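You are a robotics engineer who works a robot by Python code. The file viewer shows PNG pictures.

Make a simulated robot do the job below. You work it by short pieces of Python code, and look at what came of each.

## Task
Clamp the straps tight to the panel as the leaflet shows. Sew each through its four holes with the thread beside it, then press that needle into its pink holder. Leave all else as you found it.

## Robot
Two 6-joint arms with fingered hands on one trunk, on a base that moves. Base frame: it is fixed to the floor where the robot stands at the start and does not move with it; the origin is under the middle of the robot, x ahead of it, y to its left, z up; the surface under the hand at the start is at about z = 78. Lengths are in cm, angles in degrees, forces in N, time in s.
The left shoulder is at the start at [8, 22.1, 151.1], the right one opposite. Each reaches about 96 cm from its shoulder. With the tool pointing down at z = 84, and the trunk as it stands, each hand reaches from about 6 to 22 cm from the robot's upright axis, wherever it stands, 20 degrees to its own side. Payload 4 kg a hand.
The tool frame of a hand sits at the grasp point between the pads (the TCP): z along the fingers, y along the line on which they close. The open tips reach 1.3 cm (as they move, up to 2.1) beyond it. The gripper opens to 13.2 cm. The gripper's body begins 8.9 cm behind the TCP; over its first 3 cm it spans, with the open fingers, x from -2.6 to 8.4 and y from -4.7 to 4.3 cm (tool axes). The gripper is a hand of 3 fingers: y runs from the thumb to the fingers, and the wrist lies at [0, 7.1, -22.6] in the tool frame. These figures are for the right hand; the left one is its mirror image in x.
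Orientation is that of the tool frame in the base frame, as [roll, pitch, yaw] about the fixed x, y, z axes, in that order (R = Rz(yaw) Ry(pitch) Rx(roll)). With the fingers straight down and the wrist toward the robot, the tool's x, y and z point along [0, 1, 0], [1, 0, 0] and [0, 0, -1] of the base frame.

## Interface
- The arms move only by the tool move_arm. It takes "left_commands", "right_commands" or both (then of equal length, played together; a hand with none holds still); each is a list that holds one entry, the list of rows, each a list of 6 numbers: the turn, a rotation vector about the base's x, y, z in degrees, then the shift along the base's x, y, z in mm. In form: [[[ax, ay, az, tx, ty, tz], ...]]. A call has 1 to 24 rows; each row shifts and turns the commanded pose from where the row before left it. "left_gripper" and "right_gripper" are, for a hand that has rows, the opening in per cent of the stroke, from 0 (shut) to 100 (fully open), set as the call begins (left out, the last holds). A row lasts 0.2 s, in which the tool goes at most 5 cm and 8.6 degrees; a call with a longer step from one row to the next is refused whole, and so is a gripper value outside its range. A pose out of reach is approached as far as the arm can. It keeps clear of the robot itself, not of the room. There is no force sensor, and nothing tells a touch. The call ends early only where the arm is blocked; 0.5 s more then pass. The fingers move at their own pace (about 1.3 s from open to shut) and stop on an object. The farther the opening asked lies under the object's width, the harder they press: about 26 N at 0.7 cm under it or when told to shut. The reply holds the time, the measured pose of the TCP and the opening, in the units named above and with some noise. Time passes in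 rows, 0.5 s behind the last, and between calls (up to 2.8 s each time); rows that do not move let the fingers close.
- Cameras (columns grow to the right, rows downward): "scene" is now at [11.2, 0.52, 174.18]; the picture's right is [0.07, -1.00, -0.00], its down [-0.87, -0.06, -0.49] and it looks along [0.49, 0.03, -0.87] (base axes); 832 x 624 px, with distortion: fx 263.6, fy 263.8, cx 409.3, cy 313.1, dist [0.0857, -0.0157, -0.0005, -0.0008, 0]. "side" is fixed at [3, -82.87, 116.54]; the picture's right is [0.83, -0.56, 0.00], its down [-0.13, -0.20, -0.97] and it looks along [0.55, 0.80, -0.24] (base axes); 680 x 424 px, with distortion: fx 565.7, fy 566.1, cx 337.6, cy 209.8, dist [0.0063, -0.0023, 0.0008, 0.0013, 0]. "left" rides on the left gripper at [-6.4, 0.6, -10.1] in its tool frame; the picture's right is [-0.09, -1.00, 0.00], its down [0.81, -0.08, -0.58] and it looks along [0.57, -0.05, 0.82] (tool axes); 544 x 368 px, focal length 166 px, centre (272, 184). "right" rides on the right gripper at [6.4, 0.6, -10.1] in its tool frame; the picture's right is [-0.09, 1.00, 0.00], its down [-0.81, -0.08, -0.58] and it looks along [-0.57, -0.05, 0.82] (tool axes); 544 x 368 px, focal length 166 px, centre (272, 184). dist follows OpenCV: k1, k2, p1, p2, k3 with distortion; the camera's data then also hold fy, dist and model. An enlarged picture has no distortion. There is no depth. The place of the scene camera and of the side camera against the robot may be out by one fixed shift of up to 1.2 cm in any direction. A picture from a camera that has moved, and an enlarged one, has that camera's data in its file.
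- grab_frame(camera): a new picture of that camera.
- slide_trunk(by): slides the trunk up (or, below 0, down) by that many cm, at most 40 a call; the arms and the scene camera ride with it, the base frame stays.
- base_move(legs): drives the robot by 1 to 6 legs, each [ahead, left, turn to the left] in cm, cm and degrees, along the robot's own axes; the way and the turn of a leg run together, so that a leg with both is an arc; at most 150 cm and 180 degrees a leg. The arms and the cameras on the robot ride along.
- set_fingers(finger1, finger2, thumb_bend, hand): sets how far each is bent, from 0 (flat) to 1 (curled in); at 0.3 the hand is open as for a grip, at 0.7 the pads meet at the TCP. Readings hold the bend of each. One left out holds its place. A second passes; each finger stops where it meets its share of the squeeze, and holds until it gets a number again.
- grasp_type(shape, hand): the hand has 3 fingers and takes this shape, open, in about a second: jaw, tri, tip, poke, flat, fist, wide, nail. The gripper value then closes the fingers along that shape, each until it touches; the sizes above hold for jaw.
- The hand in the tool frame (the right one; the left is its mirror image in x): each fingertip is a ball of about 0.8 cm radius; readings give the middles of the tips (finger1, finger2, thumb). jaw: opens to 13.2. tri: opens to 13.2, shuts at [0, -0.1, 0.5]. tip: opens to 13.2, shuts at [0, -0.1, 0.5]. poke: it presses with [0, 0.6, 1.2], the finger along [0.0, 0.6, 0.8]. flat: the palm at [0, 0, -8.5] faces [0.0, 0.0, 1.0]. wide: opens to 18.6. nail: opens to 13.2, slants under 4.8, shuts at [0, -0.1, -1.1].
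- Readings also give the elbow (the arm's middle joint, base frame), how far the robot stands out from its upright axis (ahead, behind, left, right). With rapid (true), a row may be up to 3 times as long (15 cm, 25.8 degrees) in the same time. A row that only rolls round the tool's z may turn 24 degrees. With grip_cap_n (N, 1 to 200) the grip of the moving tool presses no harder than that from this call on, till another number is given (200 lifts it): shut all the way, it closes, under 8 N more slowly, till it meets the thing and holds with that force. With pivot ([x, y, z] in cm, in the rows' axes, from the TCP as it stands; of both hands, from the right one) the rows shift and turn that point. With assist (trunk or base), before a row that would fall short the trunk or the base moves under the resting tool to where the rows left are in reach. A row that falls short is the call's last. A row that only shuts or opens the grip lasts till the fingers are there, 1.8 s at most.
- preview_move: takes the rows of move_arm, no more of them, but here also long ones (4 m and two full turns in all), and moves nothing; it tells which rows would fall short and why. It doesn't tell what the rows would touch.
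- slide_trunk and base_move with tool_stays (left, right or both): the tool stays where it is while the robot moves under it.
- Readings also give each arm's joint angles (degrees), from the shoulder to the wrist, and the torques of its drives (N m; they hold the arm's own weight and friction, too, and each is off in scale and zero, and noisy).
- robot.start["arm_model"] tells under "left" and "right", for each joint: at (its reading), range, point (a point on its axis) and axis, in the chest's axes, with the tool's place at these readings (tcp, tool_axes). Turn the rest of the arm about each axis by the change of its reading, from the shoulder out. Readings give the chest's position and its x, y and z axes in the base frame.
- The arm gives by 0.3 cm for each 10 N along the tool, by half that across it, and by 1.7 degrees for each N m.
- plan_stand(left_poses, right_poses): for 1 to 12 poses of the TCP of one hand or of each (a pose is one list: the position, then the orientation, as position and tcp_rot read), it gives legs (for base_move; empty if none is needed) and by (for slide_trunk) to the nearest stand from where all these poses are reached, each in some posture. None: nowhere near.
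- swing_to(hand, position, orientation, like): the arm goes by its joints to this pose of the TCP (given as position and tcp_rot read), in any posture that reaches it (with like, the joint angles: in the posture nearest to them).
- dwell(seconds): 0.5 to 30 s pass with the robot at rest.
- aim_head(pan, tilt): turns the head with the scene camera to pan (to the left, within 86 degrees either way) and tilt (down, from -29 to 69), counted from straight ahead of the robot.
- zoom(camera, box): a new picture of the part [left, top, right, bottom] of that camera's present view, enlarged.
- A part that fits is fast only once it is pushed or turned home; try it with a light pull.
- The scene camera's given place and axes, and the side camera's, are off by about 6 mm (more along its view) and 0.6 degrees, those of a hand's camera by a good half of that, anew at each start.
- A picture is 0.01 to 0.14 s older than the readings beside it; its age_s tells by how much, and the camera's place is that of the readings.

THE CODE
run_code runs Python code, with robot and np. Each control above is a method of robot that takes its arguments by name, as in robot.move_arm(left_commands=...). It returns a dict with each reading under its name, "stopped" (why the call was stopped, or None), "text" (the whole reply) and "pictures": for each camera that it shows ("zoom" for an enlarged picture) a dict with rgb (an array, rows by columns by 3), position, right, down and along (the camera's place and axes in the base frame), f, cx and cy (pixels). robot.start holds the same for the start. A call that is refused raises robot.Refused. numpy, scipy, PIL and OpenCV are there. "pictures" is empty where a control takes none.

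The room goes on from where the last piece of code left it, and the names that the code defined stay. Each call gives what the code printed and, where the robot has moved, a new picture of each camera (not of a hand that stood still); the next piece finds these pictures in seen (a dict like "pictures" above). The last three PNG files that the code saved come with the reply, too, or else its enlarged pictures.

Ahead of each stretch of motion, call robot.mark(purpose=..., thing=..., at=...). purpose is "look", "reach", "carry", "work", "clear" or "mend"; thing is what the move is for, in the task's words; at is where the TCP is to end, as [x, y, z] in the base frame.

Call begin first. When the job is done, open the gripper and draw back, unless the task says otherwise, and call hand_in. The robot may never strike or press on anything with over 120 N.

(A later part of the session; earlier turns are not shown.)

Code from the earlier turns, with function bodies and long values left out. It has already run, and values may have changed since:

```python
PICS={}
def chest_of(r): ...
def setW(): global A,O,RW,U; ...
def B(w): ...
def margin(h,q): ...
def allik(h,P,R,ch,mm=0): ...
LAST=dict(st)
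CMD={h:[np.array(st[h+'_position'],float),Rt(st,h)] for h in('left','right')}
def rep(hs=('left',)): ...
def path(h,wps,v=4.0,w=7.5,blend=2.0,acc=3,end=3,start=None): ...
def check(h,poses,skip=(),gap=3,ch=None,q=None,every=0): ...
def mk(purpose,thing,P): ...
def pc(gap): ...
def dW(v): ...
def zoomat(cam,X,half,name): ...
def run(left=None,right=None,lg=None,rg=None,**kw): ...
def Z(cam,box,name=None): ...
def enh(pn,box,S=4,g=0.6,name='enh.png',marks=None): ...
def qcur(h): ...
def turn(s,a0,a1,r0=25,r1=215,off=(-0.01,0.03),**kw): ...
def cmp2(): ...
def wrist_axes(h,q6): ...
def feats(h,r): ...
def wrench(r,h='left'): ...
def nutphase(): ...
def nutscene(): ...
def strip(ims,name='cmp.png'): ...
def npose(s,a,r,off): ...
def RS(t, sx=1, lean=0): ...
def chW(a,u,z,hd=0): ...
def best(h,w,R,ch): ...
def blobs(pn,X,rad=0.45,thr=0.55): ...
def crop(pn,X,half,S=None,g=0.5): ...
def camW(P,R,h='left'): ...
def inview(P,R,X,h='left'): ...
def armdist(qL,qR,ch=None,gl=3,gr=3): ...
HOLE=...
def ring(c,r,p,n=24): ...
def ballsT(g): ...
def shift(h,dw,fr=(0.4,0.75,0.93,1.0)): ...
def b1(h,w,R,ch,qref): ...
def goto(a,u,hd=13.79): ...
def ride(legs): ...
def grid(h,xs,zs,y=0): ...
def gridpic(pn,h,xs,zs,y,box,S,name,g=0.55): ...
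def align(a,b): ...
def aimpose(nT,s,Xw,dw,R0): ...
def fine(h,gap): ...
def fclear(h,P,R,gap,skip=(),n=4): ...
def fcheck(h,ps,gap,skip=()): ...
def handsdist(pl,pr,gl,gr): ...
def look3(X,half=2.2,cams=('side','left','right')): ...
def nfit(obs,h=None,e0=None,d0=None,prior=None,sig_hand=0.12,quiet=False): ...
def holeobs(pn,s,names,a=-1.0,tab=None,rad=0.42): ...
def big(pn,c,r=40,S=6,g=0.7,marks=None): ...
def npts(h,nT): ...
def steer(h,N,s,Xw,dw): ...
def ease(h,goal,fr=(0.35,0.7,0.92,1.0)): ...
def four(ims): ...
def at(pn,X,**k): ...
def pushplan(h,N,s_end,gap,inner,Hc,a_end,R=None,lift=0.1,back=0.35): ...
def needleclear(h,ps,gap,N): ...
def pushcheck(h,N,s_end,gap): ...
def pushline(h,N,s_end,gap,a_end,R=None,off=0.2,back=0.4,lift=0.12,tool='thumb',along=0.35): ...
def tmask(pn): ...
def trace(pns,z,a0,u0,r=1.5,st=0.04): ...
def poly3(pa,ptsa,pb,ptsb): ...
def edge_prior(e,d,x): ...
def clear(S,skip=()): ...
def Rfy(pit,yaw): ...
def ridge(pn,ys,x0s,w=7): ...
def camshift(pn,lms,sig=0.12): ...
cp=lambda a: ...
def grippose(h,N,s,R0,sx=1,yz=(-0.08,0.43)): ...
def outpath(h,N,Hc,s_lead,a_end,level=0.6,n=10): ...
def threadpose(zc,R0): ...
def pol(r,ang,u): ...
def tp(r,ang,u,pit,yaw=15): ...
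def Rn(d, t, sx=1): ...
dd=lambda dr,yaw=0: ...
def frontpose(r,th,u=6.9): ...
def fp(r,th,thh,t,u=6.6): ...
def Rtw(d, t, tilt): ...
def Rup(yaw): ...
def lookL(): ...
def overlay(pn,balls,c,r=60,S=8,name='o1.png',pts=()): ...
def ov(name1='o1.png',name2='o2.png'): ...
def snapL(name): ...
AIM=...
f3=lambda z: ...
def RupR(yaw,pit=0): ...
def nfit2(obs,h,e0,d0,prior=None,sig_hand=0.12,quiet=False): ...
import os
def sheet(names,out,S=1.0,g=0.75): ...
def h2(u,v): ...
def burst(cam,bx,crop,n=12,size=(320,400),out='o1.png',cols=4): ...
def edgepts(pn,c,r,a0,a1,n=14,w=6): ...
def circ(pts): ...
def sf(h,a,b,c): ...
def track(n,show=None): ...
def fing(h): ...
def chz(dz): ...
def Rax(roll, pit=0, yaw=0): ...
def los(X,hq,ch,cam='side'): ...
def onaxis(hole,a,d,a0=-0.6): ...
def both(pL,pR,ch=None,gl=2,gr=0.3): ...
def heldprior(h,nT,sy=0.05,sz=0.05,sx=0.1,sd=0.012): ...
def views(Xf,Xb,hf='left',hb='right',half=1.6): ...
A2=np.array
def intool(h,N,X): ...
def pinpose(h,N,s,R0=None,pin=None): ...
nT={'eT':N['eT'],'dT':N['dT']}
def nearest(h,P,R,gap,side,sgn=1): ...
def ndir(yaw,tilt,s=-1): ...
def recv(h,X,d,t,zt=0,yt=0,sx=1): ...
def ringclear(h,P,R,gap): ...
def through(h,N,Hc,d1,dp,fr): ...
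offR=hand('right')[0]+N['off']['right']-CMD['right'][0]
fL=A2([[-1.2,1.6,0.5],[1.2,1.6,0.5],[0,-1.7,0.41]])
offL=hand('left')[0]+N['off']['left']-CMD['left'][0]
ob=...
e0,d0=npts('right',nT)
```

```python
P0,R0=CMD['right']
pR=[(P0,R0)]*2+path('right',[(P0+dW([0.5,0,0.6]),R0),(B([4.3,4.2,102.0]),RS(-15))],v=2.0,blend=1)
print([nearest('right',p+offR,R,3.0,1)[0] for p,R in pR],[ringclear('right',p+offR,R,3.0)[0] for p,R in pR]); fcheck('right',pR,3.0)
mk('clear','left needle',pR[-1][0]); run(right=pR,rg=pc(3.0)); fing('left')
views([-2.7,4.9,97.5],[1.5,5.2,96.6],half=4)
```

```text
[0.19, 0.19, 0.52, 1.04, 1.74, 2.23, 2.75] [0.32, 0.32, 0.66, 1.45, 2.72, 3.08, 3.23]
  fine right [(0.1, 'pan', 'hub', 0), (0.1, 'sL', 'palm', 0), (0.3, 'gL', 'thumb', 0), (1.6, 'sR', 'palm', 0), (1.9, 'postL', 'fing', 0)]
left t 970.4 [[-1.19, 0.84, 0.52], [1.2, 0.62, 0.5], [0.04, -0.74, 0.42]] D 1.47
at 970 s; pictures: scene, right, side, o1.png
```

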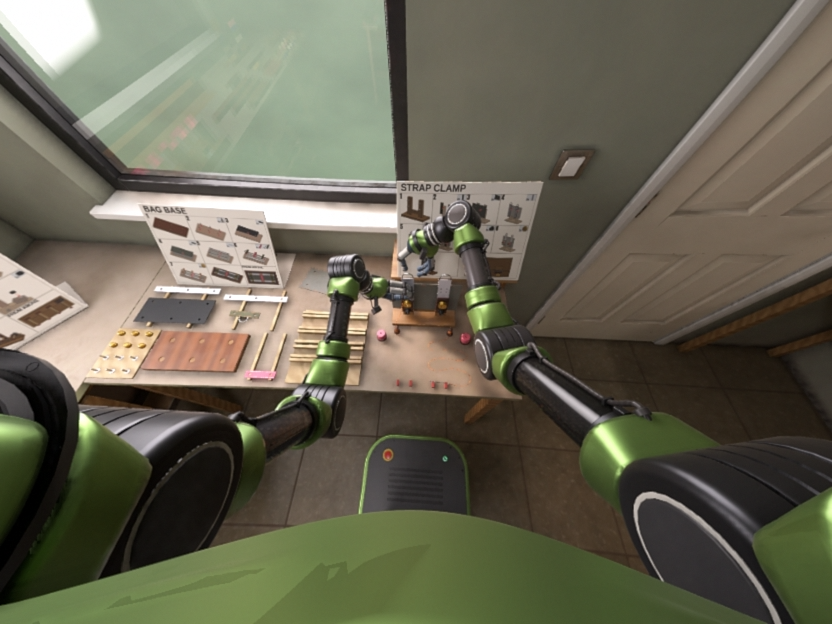

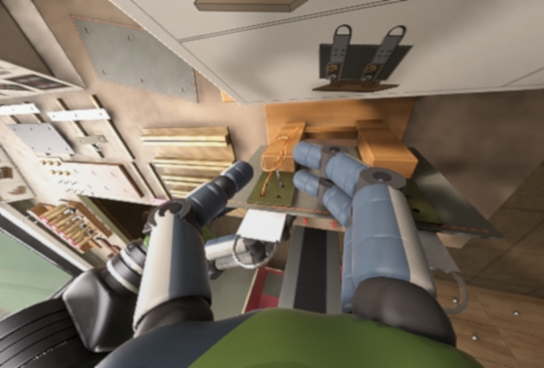

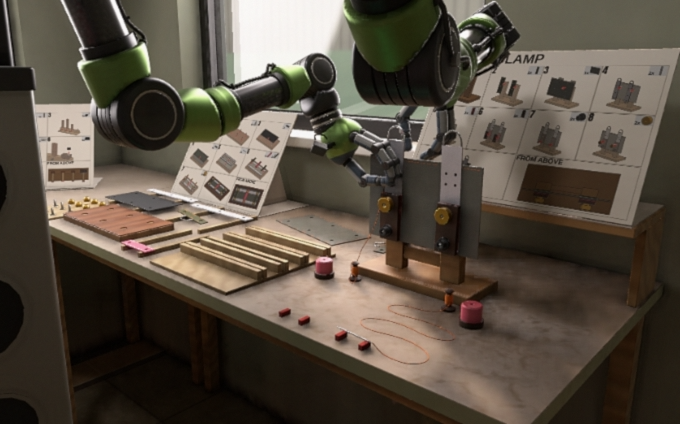

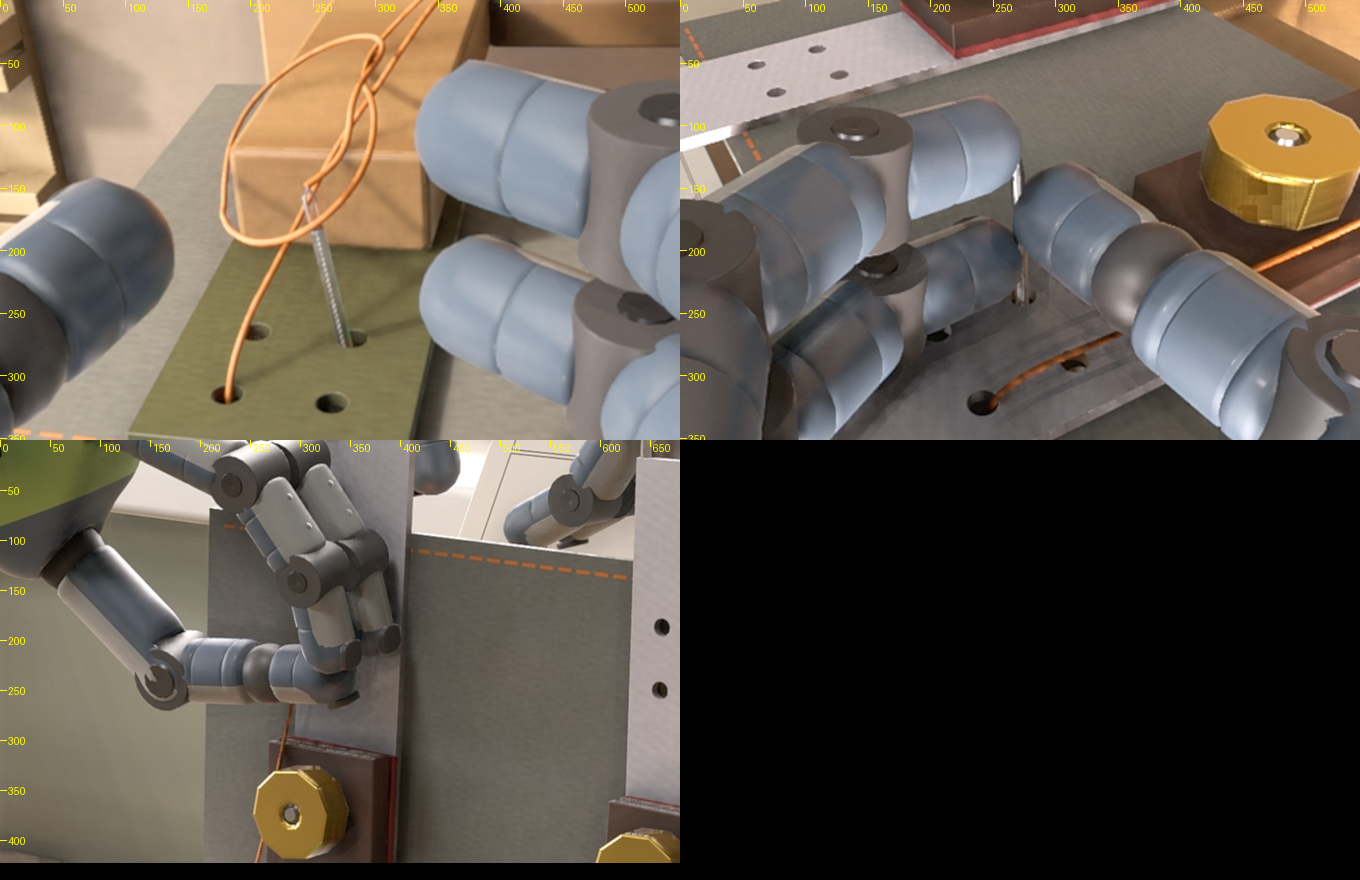

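```python
p=Z('right',[240,112,330,173],'v_r2'); os.remove('v_r2.png'); enh('v_r2',[60,0,440,368],3,g=0.9,name='o1.png')
```

```text
at 970 s; pictures: o1.png
```

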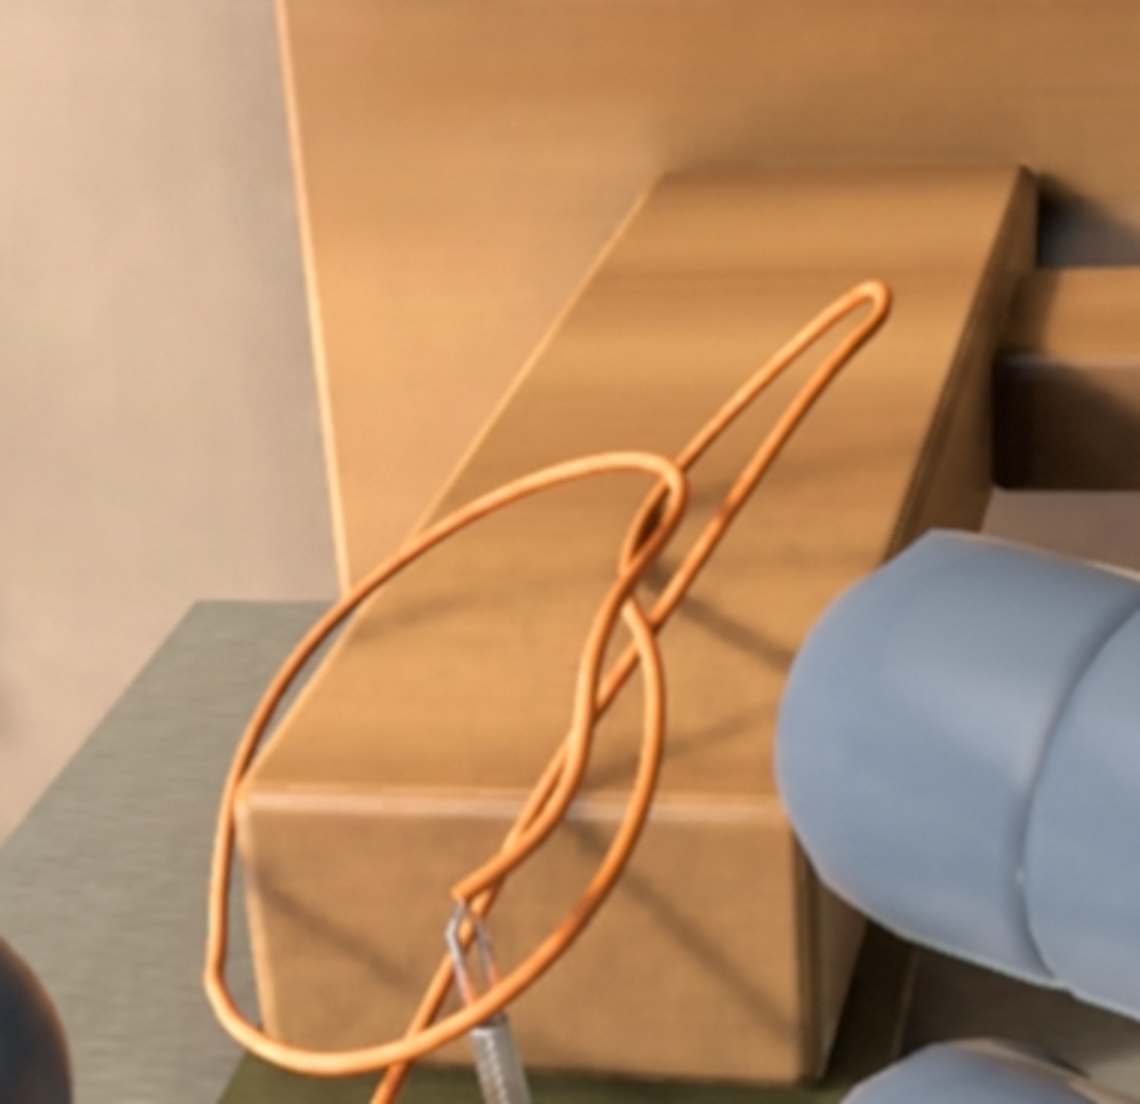

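```python
nL={'eT':A2([5.92,-0.55,0.78]),'dT':None}; tT=A2([-1.27,0.1,0.45]); nL['dT']=(tT-nL['eT'])/np.linalg.norm(tT-nL['eT'])
ch=chest_of(LAST); Hf=np.r_[-1,AIM['L','li']]
for az,el in((0,0),(0,-15),(-15,0),(-15,-15),(15,0),(30,0),(0,15),(-30,-5)):
    d=ndir(az,el); out=[]
    for t in(45,60,75,90,105):
        P,R=aimpose(nL,0,Hf+d*33,d,RW@Rn(-d,t)); s=allik('left',P,R,ch)
        s=[q for q in s if q[4]<0]
        out.append((t,round(float(margin('left',s[0]))),s[0].round().astype(int).tolist(),float(armdist(s[0],qcur('right'))[0])) if s else (t,None))
    print(az,el,out)
```

```text
0 0 [(45, 4, [-27, -40, 143, 2, -96, -64], 18.3), (60, 9, [-4, -43, 138, 20, -88, -86], 19.5), (75, 18, [15, -41, 129, 35, -91, -106], 20.4), (90, 17, [26, -38, 118, 47, -98, -117], 20.9), (105, 12, [30, -34, 105, 58, -103, -122], 21.4)]
0 -15 [(45, 21, [-39, -44, 126, -10, -62, -51], 24.3), (60, 22, [-6, -44, 119, 22, -54, -97], 26.0), (75, 27, [18, -39, 109, 43, -69, -129], 26.8), (90, 31, [27, -32, 96, 54, -81, -141], 27.5), (105, 24, [28, -24, 80, 63, -89, -148], 28.0)]
-15 0 [(45, 10, [-59, -27, 137, -4, -103, -19], 10.7), (60, 11, [-54, -37, 136, 2, -78, -23], 12.2), (75, 17, [-46, -43, 130, 14, -54, -34], 13.3), (90, 22, [-39, -44, 120, 39, -37, -60], 14.2), (105, 25, [-34, -41, 108, 80, -32, -99], 14.7)]
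-15 -15 [(45, 28, [-71, -29, 119, -20, -83, -5], 15.5), (60, 30, [-66, -36, 116, -19, -58, -6], 19.9), (75, 27, [-56, -39, 109, -11, -31, -17], 21.3), (90, 29, [-41, -37, 98, 56, -15, -90], 22.1), (105, 25, [-29, -30, 83, 108, -33, -147], 22.8)]
15 0 [(45, 7, [14, -33, 140, 7, -105, -119], 26.4), (60, 4, [28, -29, 131, 20, -111, -128], 27.2), (75, None), (90, None), (105, None)]
30 0 [(45, 1, [29, -16, 129, 8, -114, -148], 29.1), (60, None), (75, None), (90, None), (105, None)]
0 15 [(45, None), (60, None), (75, None), (90, None), (105, 1, [27, -36, 125, 61, -114, -93], 16.2)]
-30 -5 [(45, 11, [-71, -11, 118, -11, -104, 6], 3.8), (60, 28, [-72, -20, 119, -14, -82, 10], 9.1), (75, 31, [-74, -26, 116, -20, -59, 17], 10.7), (90, 33, [-74, -28, 107, -34, -36, 32], 12.1), (105, 34, [-73, -26, 95, -77, -20, 75], 13.0)]
at 970 s; pictures: none, as the robot has not moved
```

```python
dd_=A2([-0.995,-0.07,-0.04]); fr=np.cumsum([0.15,0.3,0.45,0.55,0.6,0.6,0.6,0.6,0.6,0.6,0.6,0.55,0.45,0.3,0.15])
P0,R0=CMD['left']; pL=[(P0+dW(dd_)*f,R0) for f in fr]; print(fr[-1])
mk('work','left needle',pL[-1][0]); run(left=pL); fing('left')
views([-6.5,4.7,97.3],[1.5,5.2,96.6],half=4)
```

```text
7.1
left t 973.9 [[-1.19, 0.84, 0.52], [1.2, 0.62, 0.5], [0.04, -0.74, 0.42]] D 1.47
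at 974 s; pictures: scene, left, side, o1.png
```

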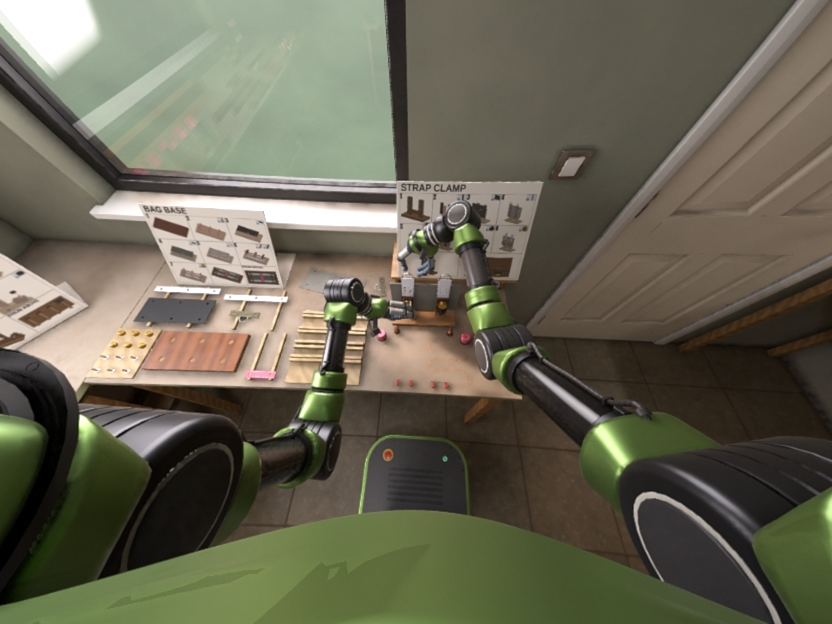

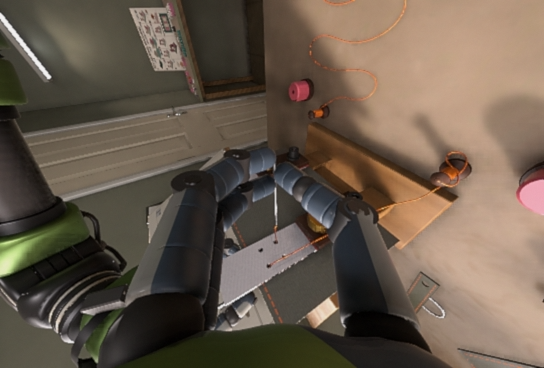

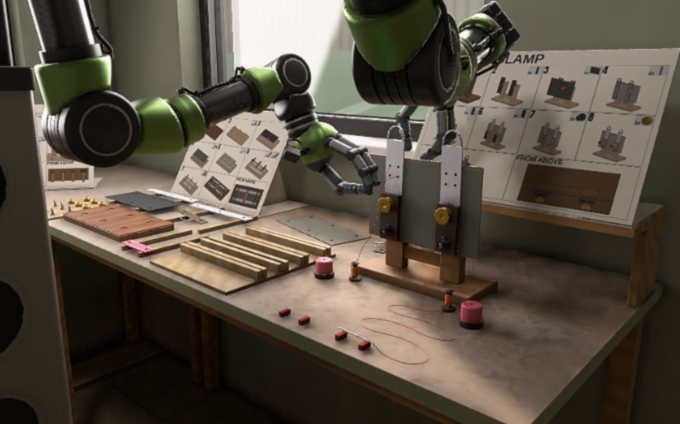

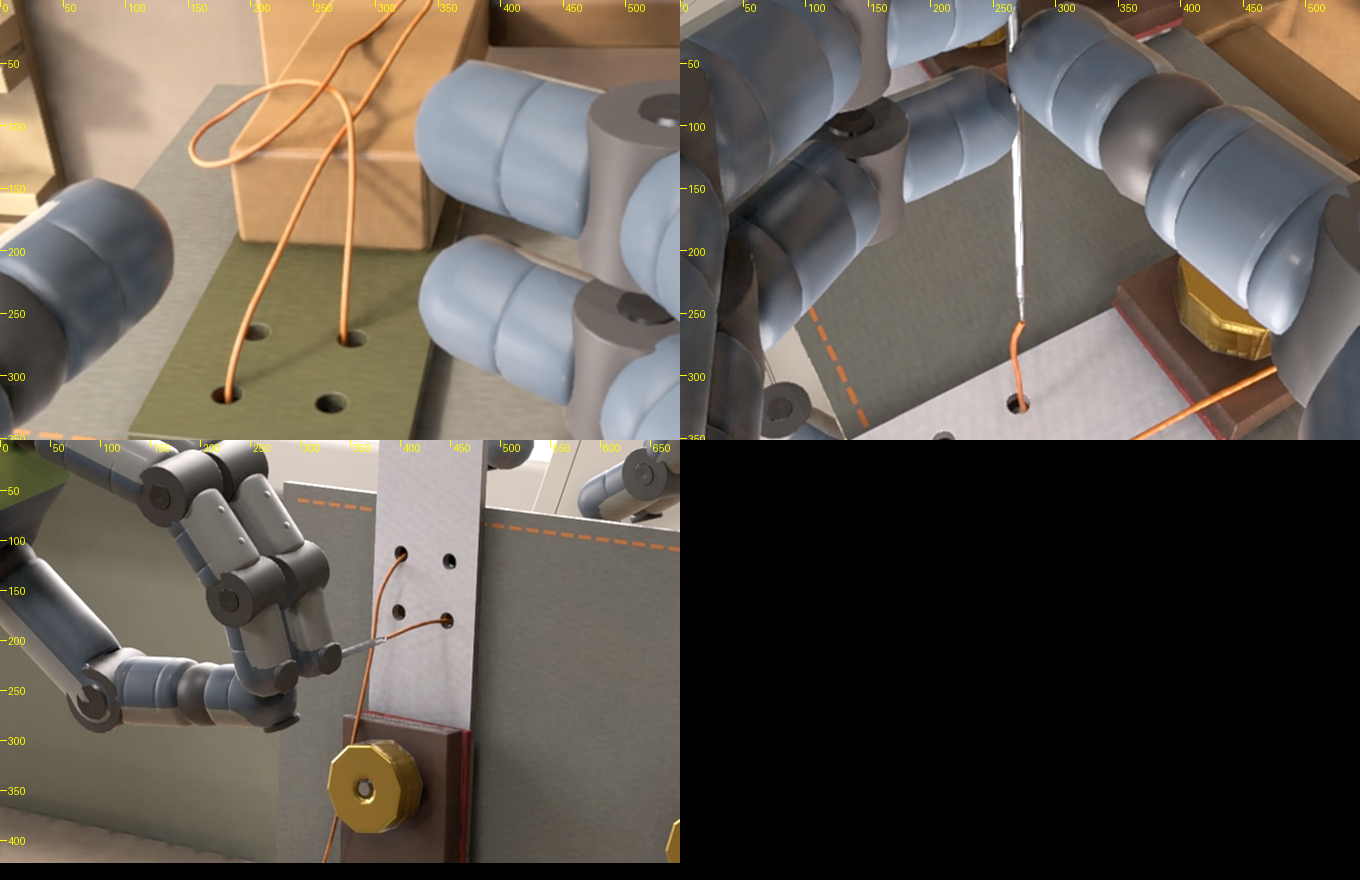

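```python
nL={'eT':A2([5.92,-0.42,0.78]),'dT':None}; tT=A2([-1.27,0.08,0.45]); nL['dT']=(tT-nL['eT'])/np.linalg.norm(tT-nL['eT'])
dP=ndir(-6,-10)
def pullpose(L,t=65): return aimpose(nL,0,Hf+dP*L,dP,RW@Rn(-dP,t))
pL=path('left',[pullpose(12),pullpose(27)],v=1.35,blend=3,acc=3,end=3)
check('left',pL,gap=0,every=5); both(pL,[tuple(CMD['right'])])
mk('work','left thread',pL[-1][0]); run(left=pL); fing('left')
def backview(h='right',X=(1.5,5.6,96.6),half=4):
    zoomat(h,B(X),half,'v_'+h); os.remove('v_'+h+'.png'); H,Wd=PICS['v_'+h]['rgb'].shape[:2]; enh('v_'+h,[0,0,Wd,H],2,g=0.85,name='o1.png')
backview()
```

```text
0 [-10.6   4.8  97.3] [ -3.   2. 104.  19. -94. -82.] [(6.3, 'nutL', 'tip'), (7.4, 'redL', 'tip')]
   5 [-16.4   4.   95.3] [ -3. -10. 111.  21. -85. -82.] [(11.3, 'nutL', 'tip'), (12.4, 'holdL', 'finger')]
   10 [-22.9   3.2  93.8] [ -5. -21. 117.  22. -77. -83.] [(12.4, 'table', 'finger'), (14.9, 'rack', 'finger')]
   15 [-29.4   2.5  92.6] [ -9. -31. 121.  21. -70. -81.] [(11.2, 'table', 'finger'), (16.8, 'rack', 'finger')]
left 20 rows; ikerr 0.0 joint margin (np.float64(20.9), 0, array([ -3.,   2., 104.,  19., -94., -82.])) max step 3 end q [-14. -37. 123.  21. -65. -78.] 
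   clear [(6.3, 'nutL', 'tip', 0), (7.4, 'redL', 'tip', 0), (7.5, 'sL', 'tip', 0), (11.1, 'table', 'finger', 16)]
arms [(np.float64(11.2), 'tip', 'tip', 0), (np.float64(12.0), 'tip', 'tip', 1), (np.float64(13.4), 'tip', 'tip', 2)] [11.2, 12.0, 13.4, 14.7, 16.0, 17.4, 18.2, 18.4, 18.6, 18.8, 19.1, 19.5, 19.5, 19.4, 19.4, 19.5, 19.6, 19.8, 20.0, 20.1]
left t 979.1 [[-1.19, 0.84, 0.52], [1.2, 0.62, 0.5], [0.04, -0.74, 0.42]] D 1.47
at 979 s; pictures: scene, left, side, o1.png
```

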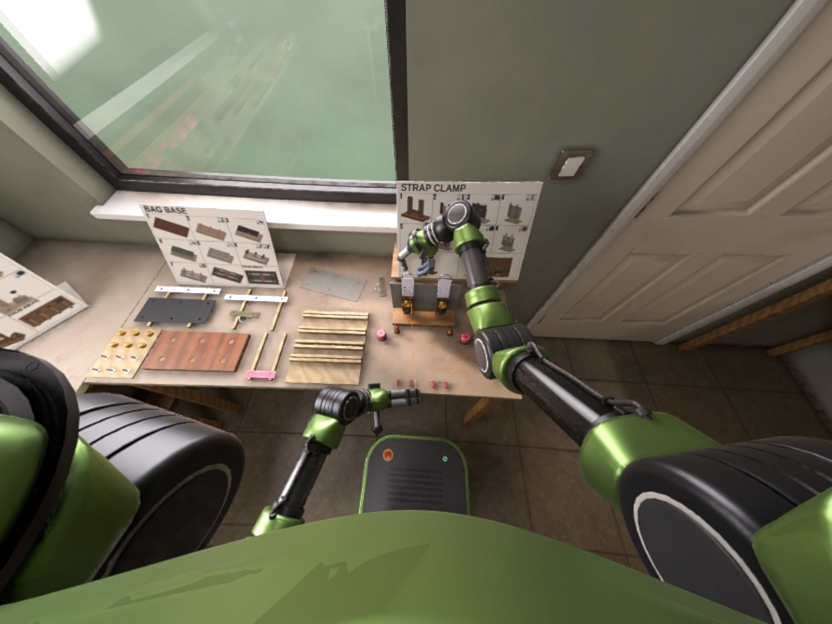

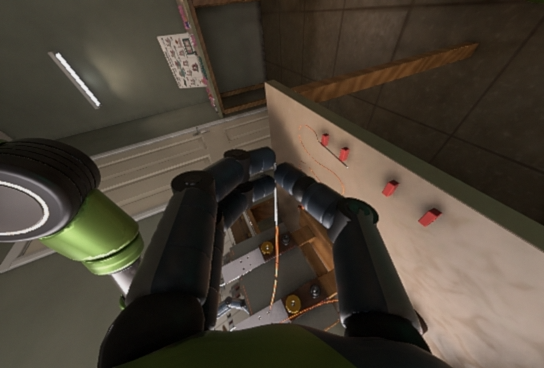

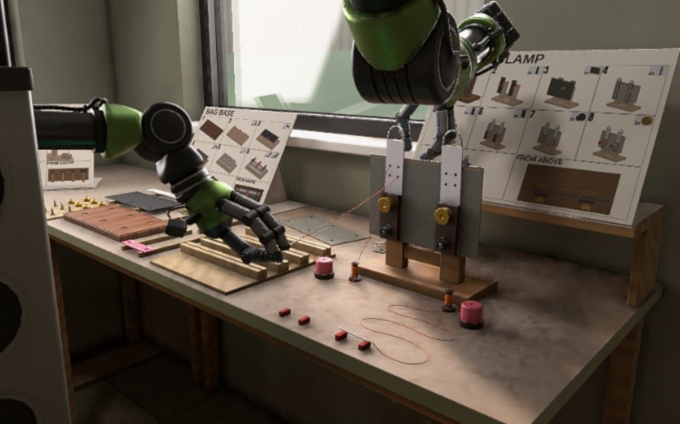

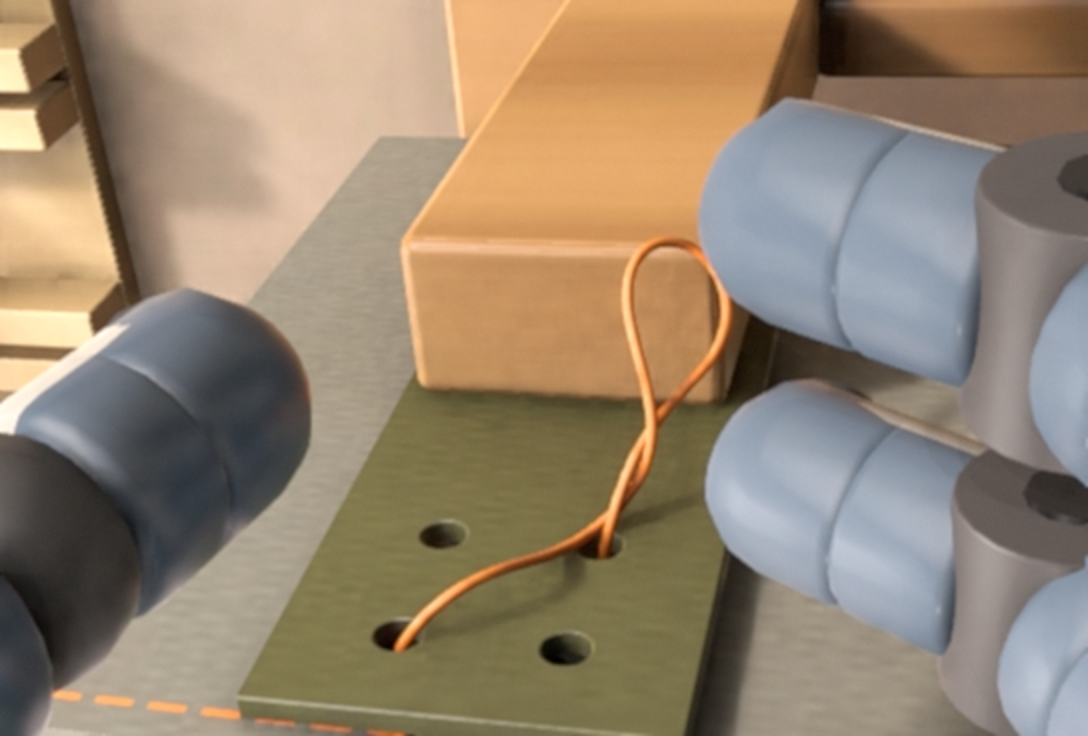

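```python
pL=path('left',[pullpose(32)],v=0.7,acc=2,end=2); check('left',pL,gap=0)
run(left=pL); fing('left'); backview(X=(0.5,5.6,97.6),half=2.2)
```

```text
left 9 rows; ikerr 0.0 joint margin (np.float64(22.3), 8, array([-24., -44., 123.,  18., -56., -70.])) max step 2 end q [-24. -44. 123.  18. -56. -70.] 
   clear [(11.3, 'table', 'finger', 0), (19.1, 'rack', 'finger', 0), (23.7, 'holdL', 'finger', 0)]
left t 981.3 [[-1.19, 0.84, 0.52], [1.2, 0.62, 0.5], [0.04, -0.74, 0.42]] D 1.47
at 981 s; pictures: scene, left, side, o1.png
```

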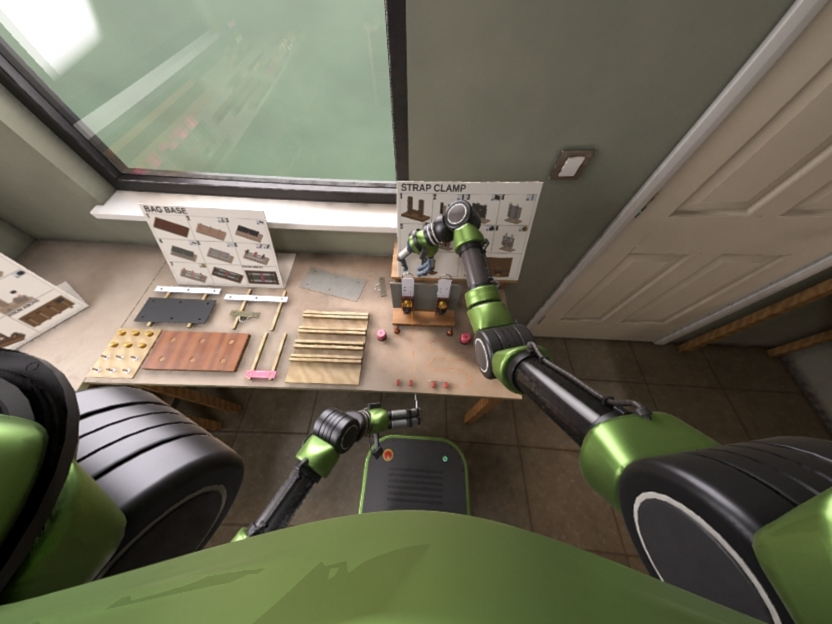

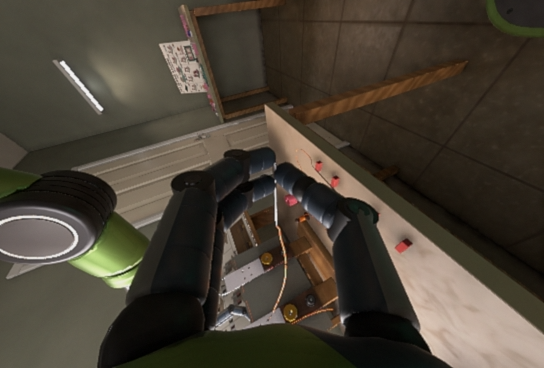

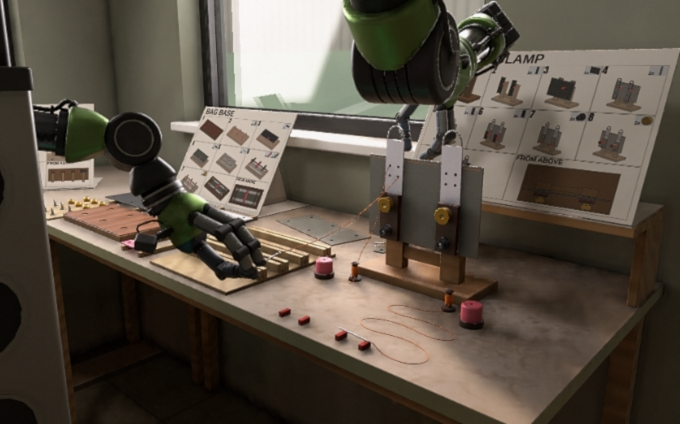

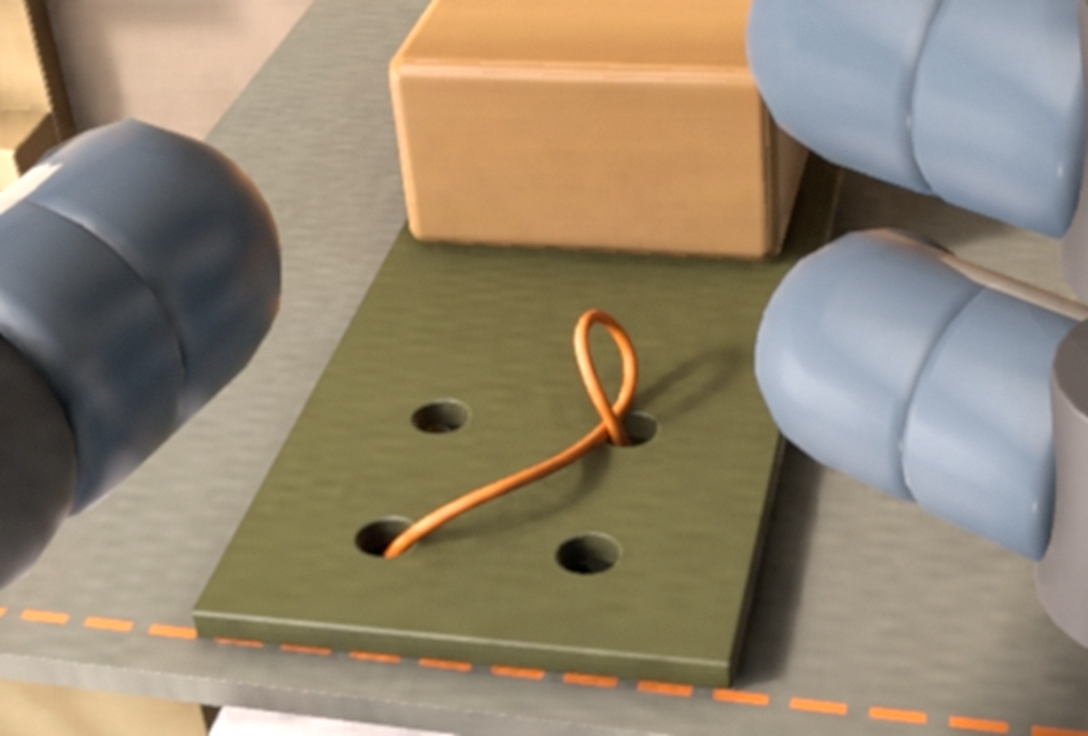

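```python
pL=path('left',[pullpose(35)],v=0.5,acc=2,end=2); check('left',pL,gap=0)
run(left=pL); fing('left'); backview(X=(0.5,5.6,97.6),half=2.2)
Z('side',[190,140,430,300],'v_side'); os.remove('v_side.png'); H,Wd=PICS['v_side']['rgb'].shape[:2]; enh('v_side',[0,0,Wd,H],2,g=0.8,name='o2.png')
```

```text
left 7 rows; ikerr 0.0 joint margin (np.float64(18.8), 6, array([-35., -47., 123.,  12., -50., -57.])) max step 3 end q [-35. -47. 123.  12. -50. -57.] 
   clear [(13.0, 'table', 'finger', 0), (22.3, 'rack', 'palm', 0), (28.1, 'holdL', 'finger', 0)]
left t 983.2 [[-1.19, 0.84, 0.52], [1.16, 0.71, 0.52], [0.04, -0.74, 0.42]] D 1.51
at 984 s; pictures: scene, left, side, o1.png, o2.png
```

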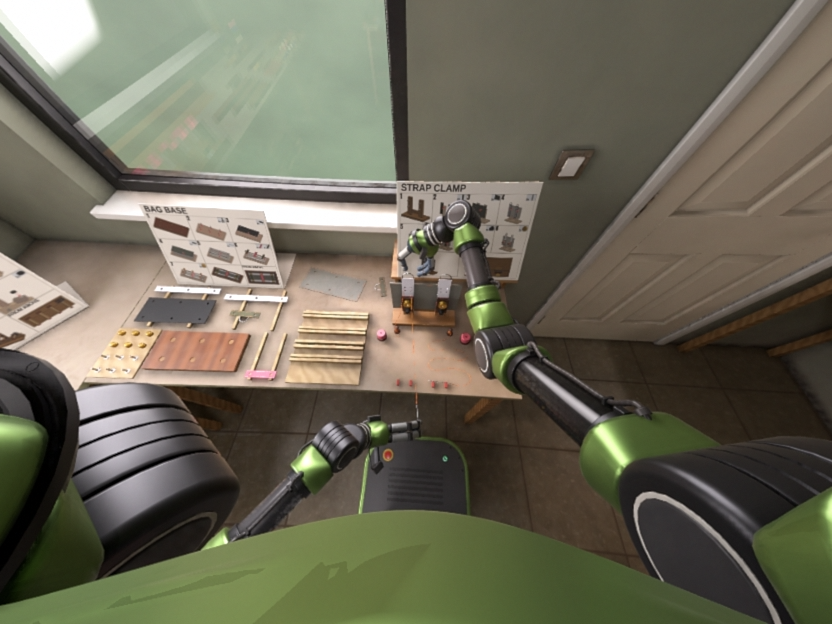

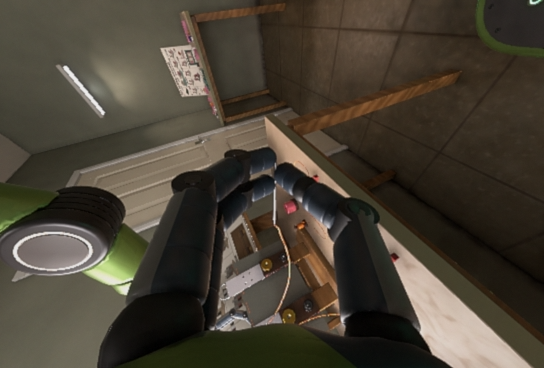

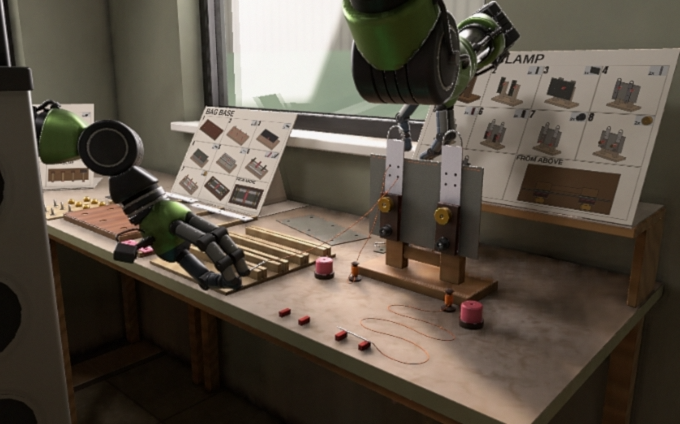

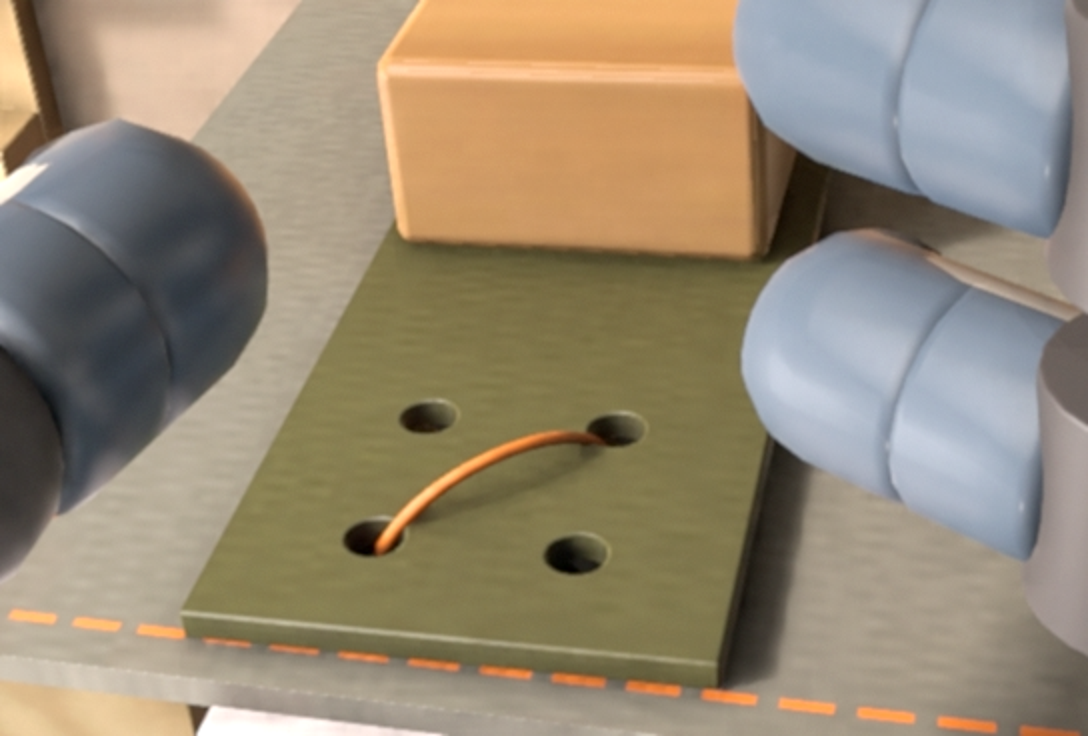

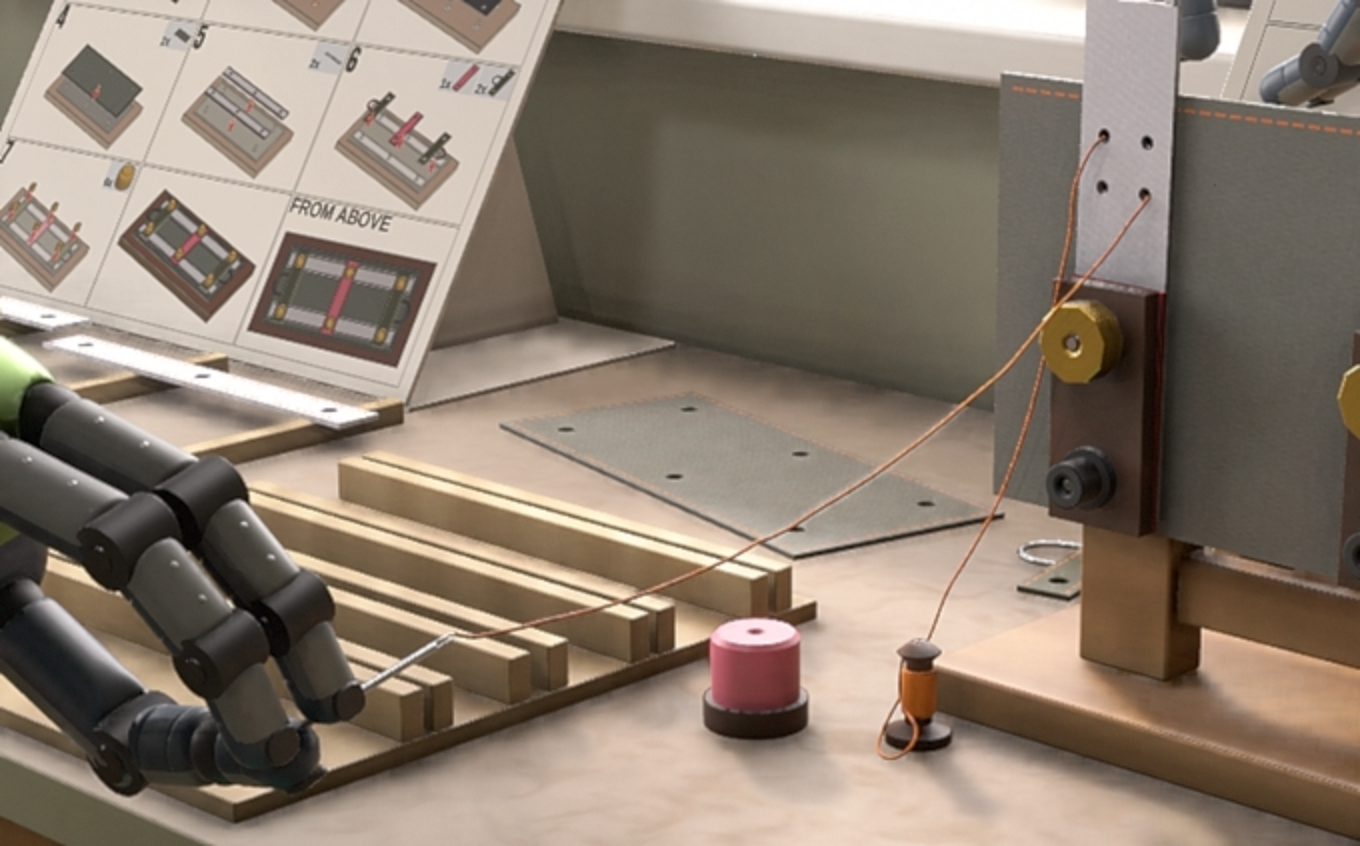

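```python
d3=ndir(-3,-2); H3=A2([-0.6,5.04,99.28])
def ax3(a,d=None,H=None): d=d3 if d is None else d; H=H3 if H is None else H; return H+d*(a-H[0])/d[0]
R3=RW@Rn(-d3,60)
pre3=aimpose(nL,0,ax3(-1.75),d3,R3); pre3=(pre3[0]-offL,pre3[1])
mid=aimpose(nL,0,[-14,1.8,98.0],ndir(-8,-4),RW@Rn(-ndir(-8,-4),62)); mid2=aimpose(nL,0,[-5,4.0,99.2],d3,R3)
p_a=path('left',[pullpose(36.3)],v=0.5,acc=1,end=2)
p_b=path('left',[mid,mid2,pre3],v=2.0,blend=[5,2],acc=4,end=5,start=p_a[-1])
check('left',p_a+p_b,gap=0); fcheck('left',p_b,0)
d2=ndir(-6,-3)
finR=recv('right',ax3(1.65,d2),d2,-15,0,0); preR=(finR[0]+dW(-d2)*2.6+[0,0,0.0],finR[1])
pR=path('right',[preR],v=1.5); pR=[tuple(CMD['right'])]*(len(p_b)-len(pR)-2)+pR; check('right',pR,gap=1.6); fcheck('right',pR,1.6); both(p_b,pR)
print(len(p_a),len(p_b))
mk('work','left thread',p_a[-1][0]); run(left=p_a); fing('left')
mk('carry','left needle',pre3[0]); run(left=p_b,right=pR,rg=pc(1.6)); fing('left'); rep(('left','right'))
views([-3.0,5.0,98.6],[0.2,5.5,98.4],half=2.2)
```

```text
left 26 rows; ikerr 0.0 joint margin (np.float64(15.3), 22, array([  -3.,    5.,  105.,   19., -100.,  -80.])) max step 5 end q [  -2.    8.  101.   20. -100.  -81.] 
   clear [(4.7, 'sL', 'tip', 25), (5.0, 'pan', 'tip', 25), (5.1, 'nutL', 'tip', 25), (12.3, 'redL', 'tip', 19)]
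  fine left [(4.6, 'sL', 'hub', 21), (5.0, 'pan', 'hub', 21), (5.3, 'gL', 'fing', 21), (5.3, 'nutL', 'thumb', 21), (6.1, 'redL', 'thumb', 21)]
right 20 rows; ikerr 0.0 joint margin (np.float64(27.7), 18, array([-14.,  36.,  64.,  54., -87., 101.])) max step 3 end q [-14.  36.  63.  54. -87. 100.] 
   clear [(2.6, 'gL', 'tip', 17), (2.6, 'pan', 'tip', 16), (2.9, 'sL', 'tip', 17)]
  fine right [(2.4, 'pan', 'hub', 0), (2.6, 'gL', 'fing', 17), (2.8, 'sL', 'box', 19), (3.2, 'sR', 'hub', 0), (3.6, 'leaflet', 'hub', 19)]
arms [(np.float64(8.3), 'tip', 'tip', 21), (np.float64(8.6), 'tip', 'tip', 20), (np.float64(9.4), 'tip', 'tip', 19)] [23.1, 22.5, 21.6, 20.5, 19.6, 18.7, 17.9, 17.3, 16.9, 16.5, 16.1, 15.6, 15.0, 14.7, 14.8, 14.9, 13.7, 11.8, 10.4, 9.4, 8.6, 8.3]
4 22
left t 985.4 [[-1.19, 0.84, 0.52], [1.16, 0.71, 0.52], [0.04, -0.74, 0.42]] D 1.51
left t 990.2 [[-1.22, 0.8, 0.53], [1.16, 0.66, 0.54], [0.04, -0.74, 0.42]] D 1.47
left t 990.2 W [-7.9   5.38 99.33] meas-cmd [-0.07  0.1  -0.11] [-0.3  0.1  0.4] gap 0.0 q [  -2.    7.  102.   20. -100.  -81.]
right t 990.2 W [ 4.25  5.43 99.78] meas-cmd [ 0.01  0.11 -0.14] [ 0.2 -0.1  0.1] gap 1.55 q [-14.  36.  64.  54. -88. 100.]
at 991 s; pictures: scene, right, left, side, o1.png
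```

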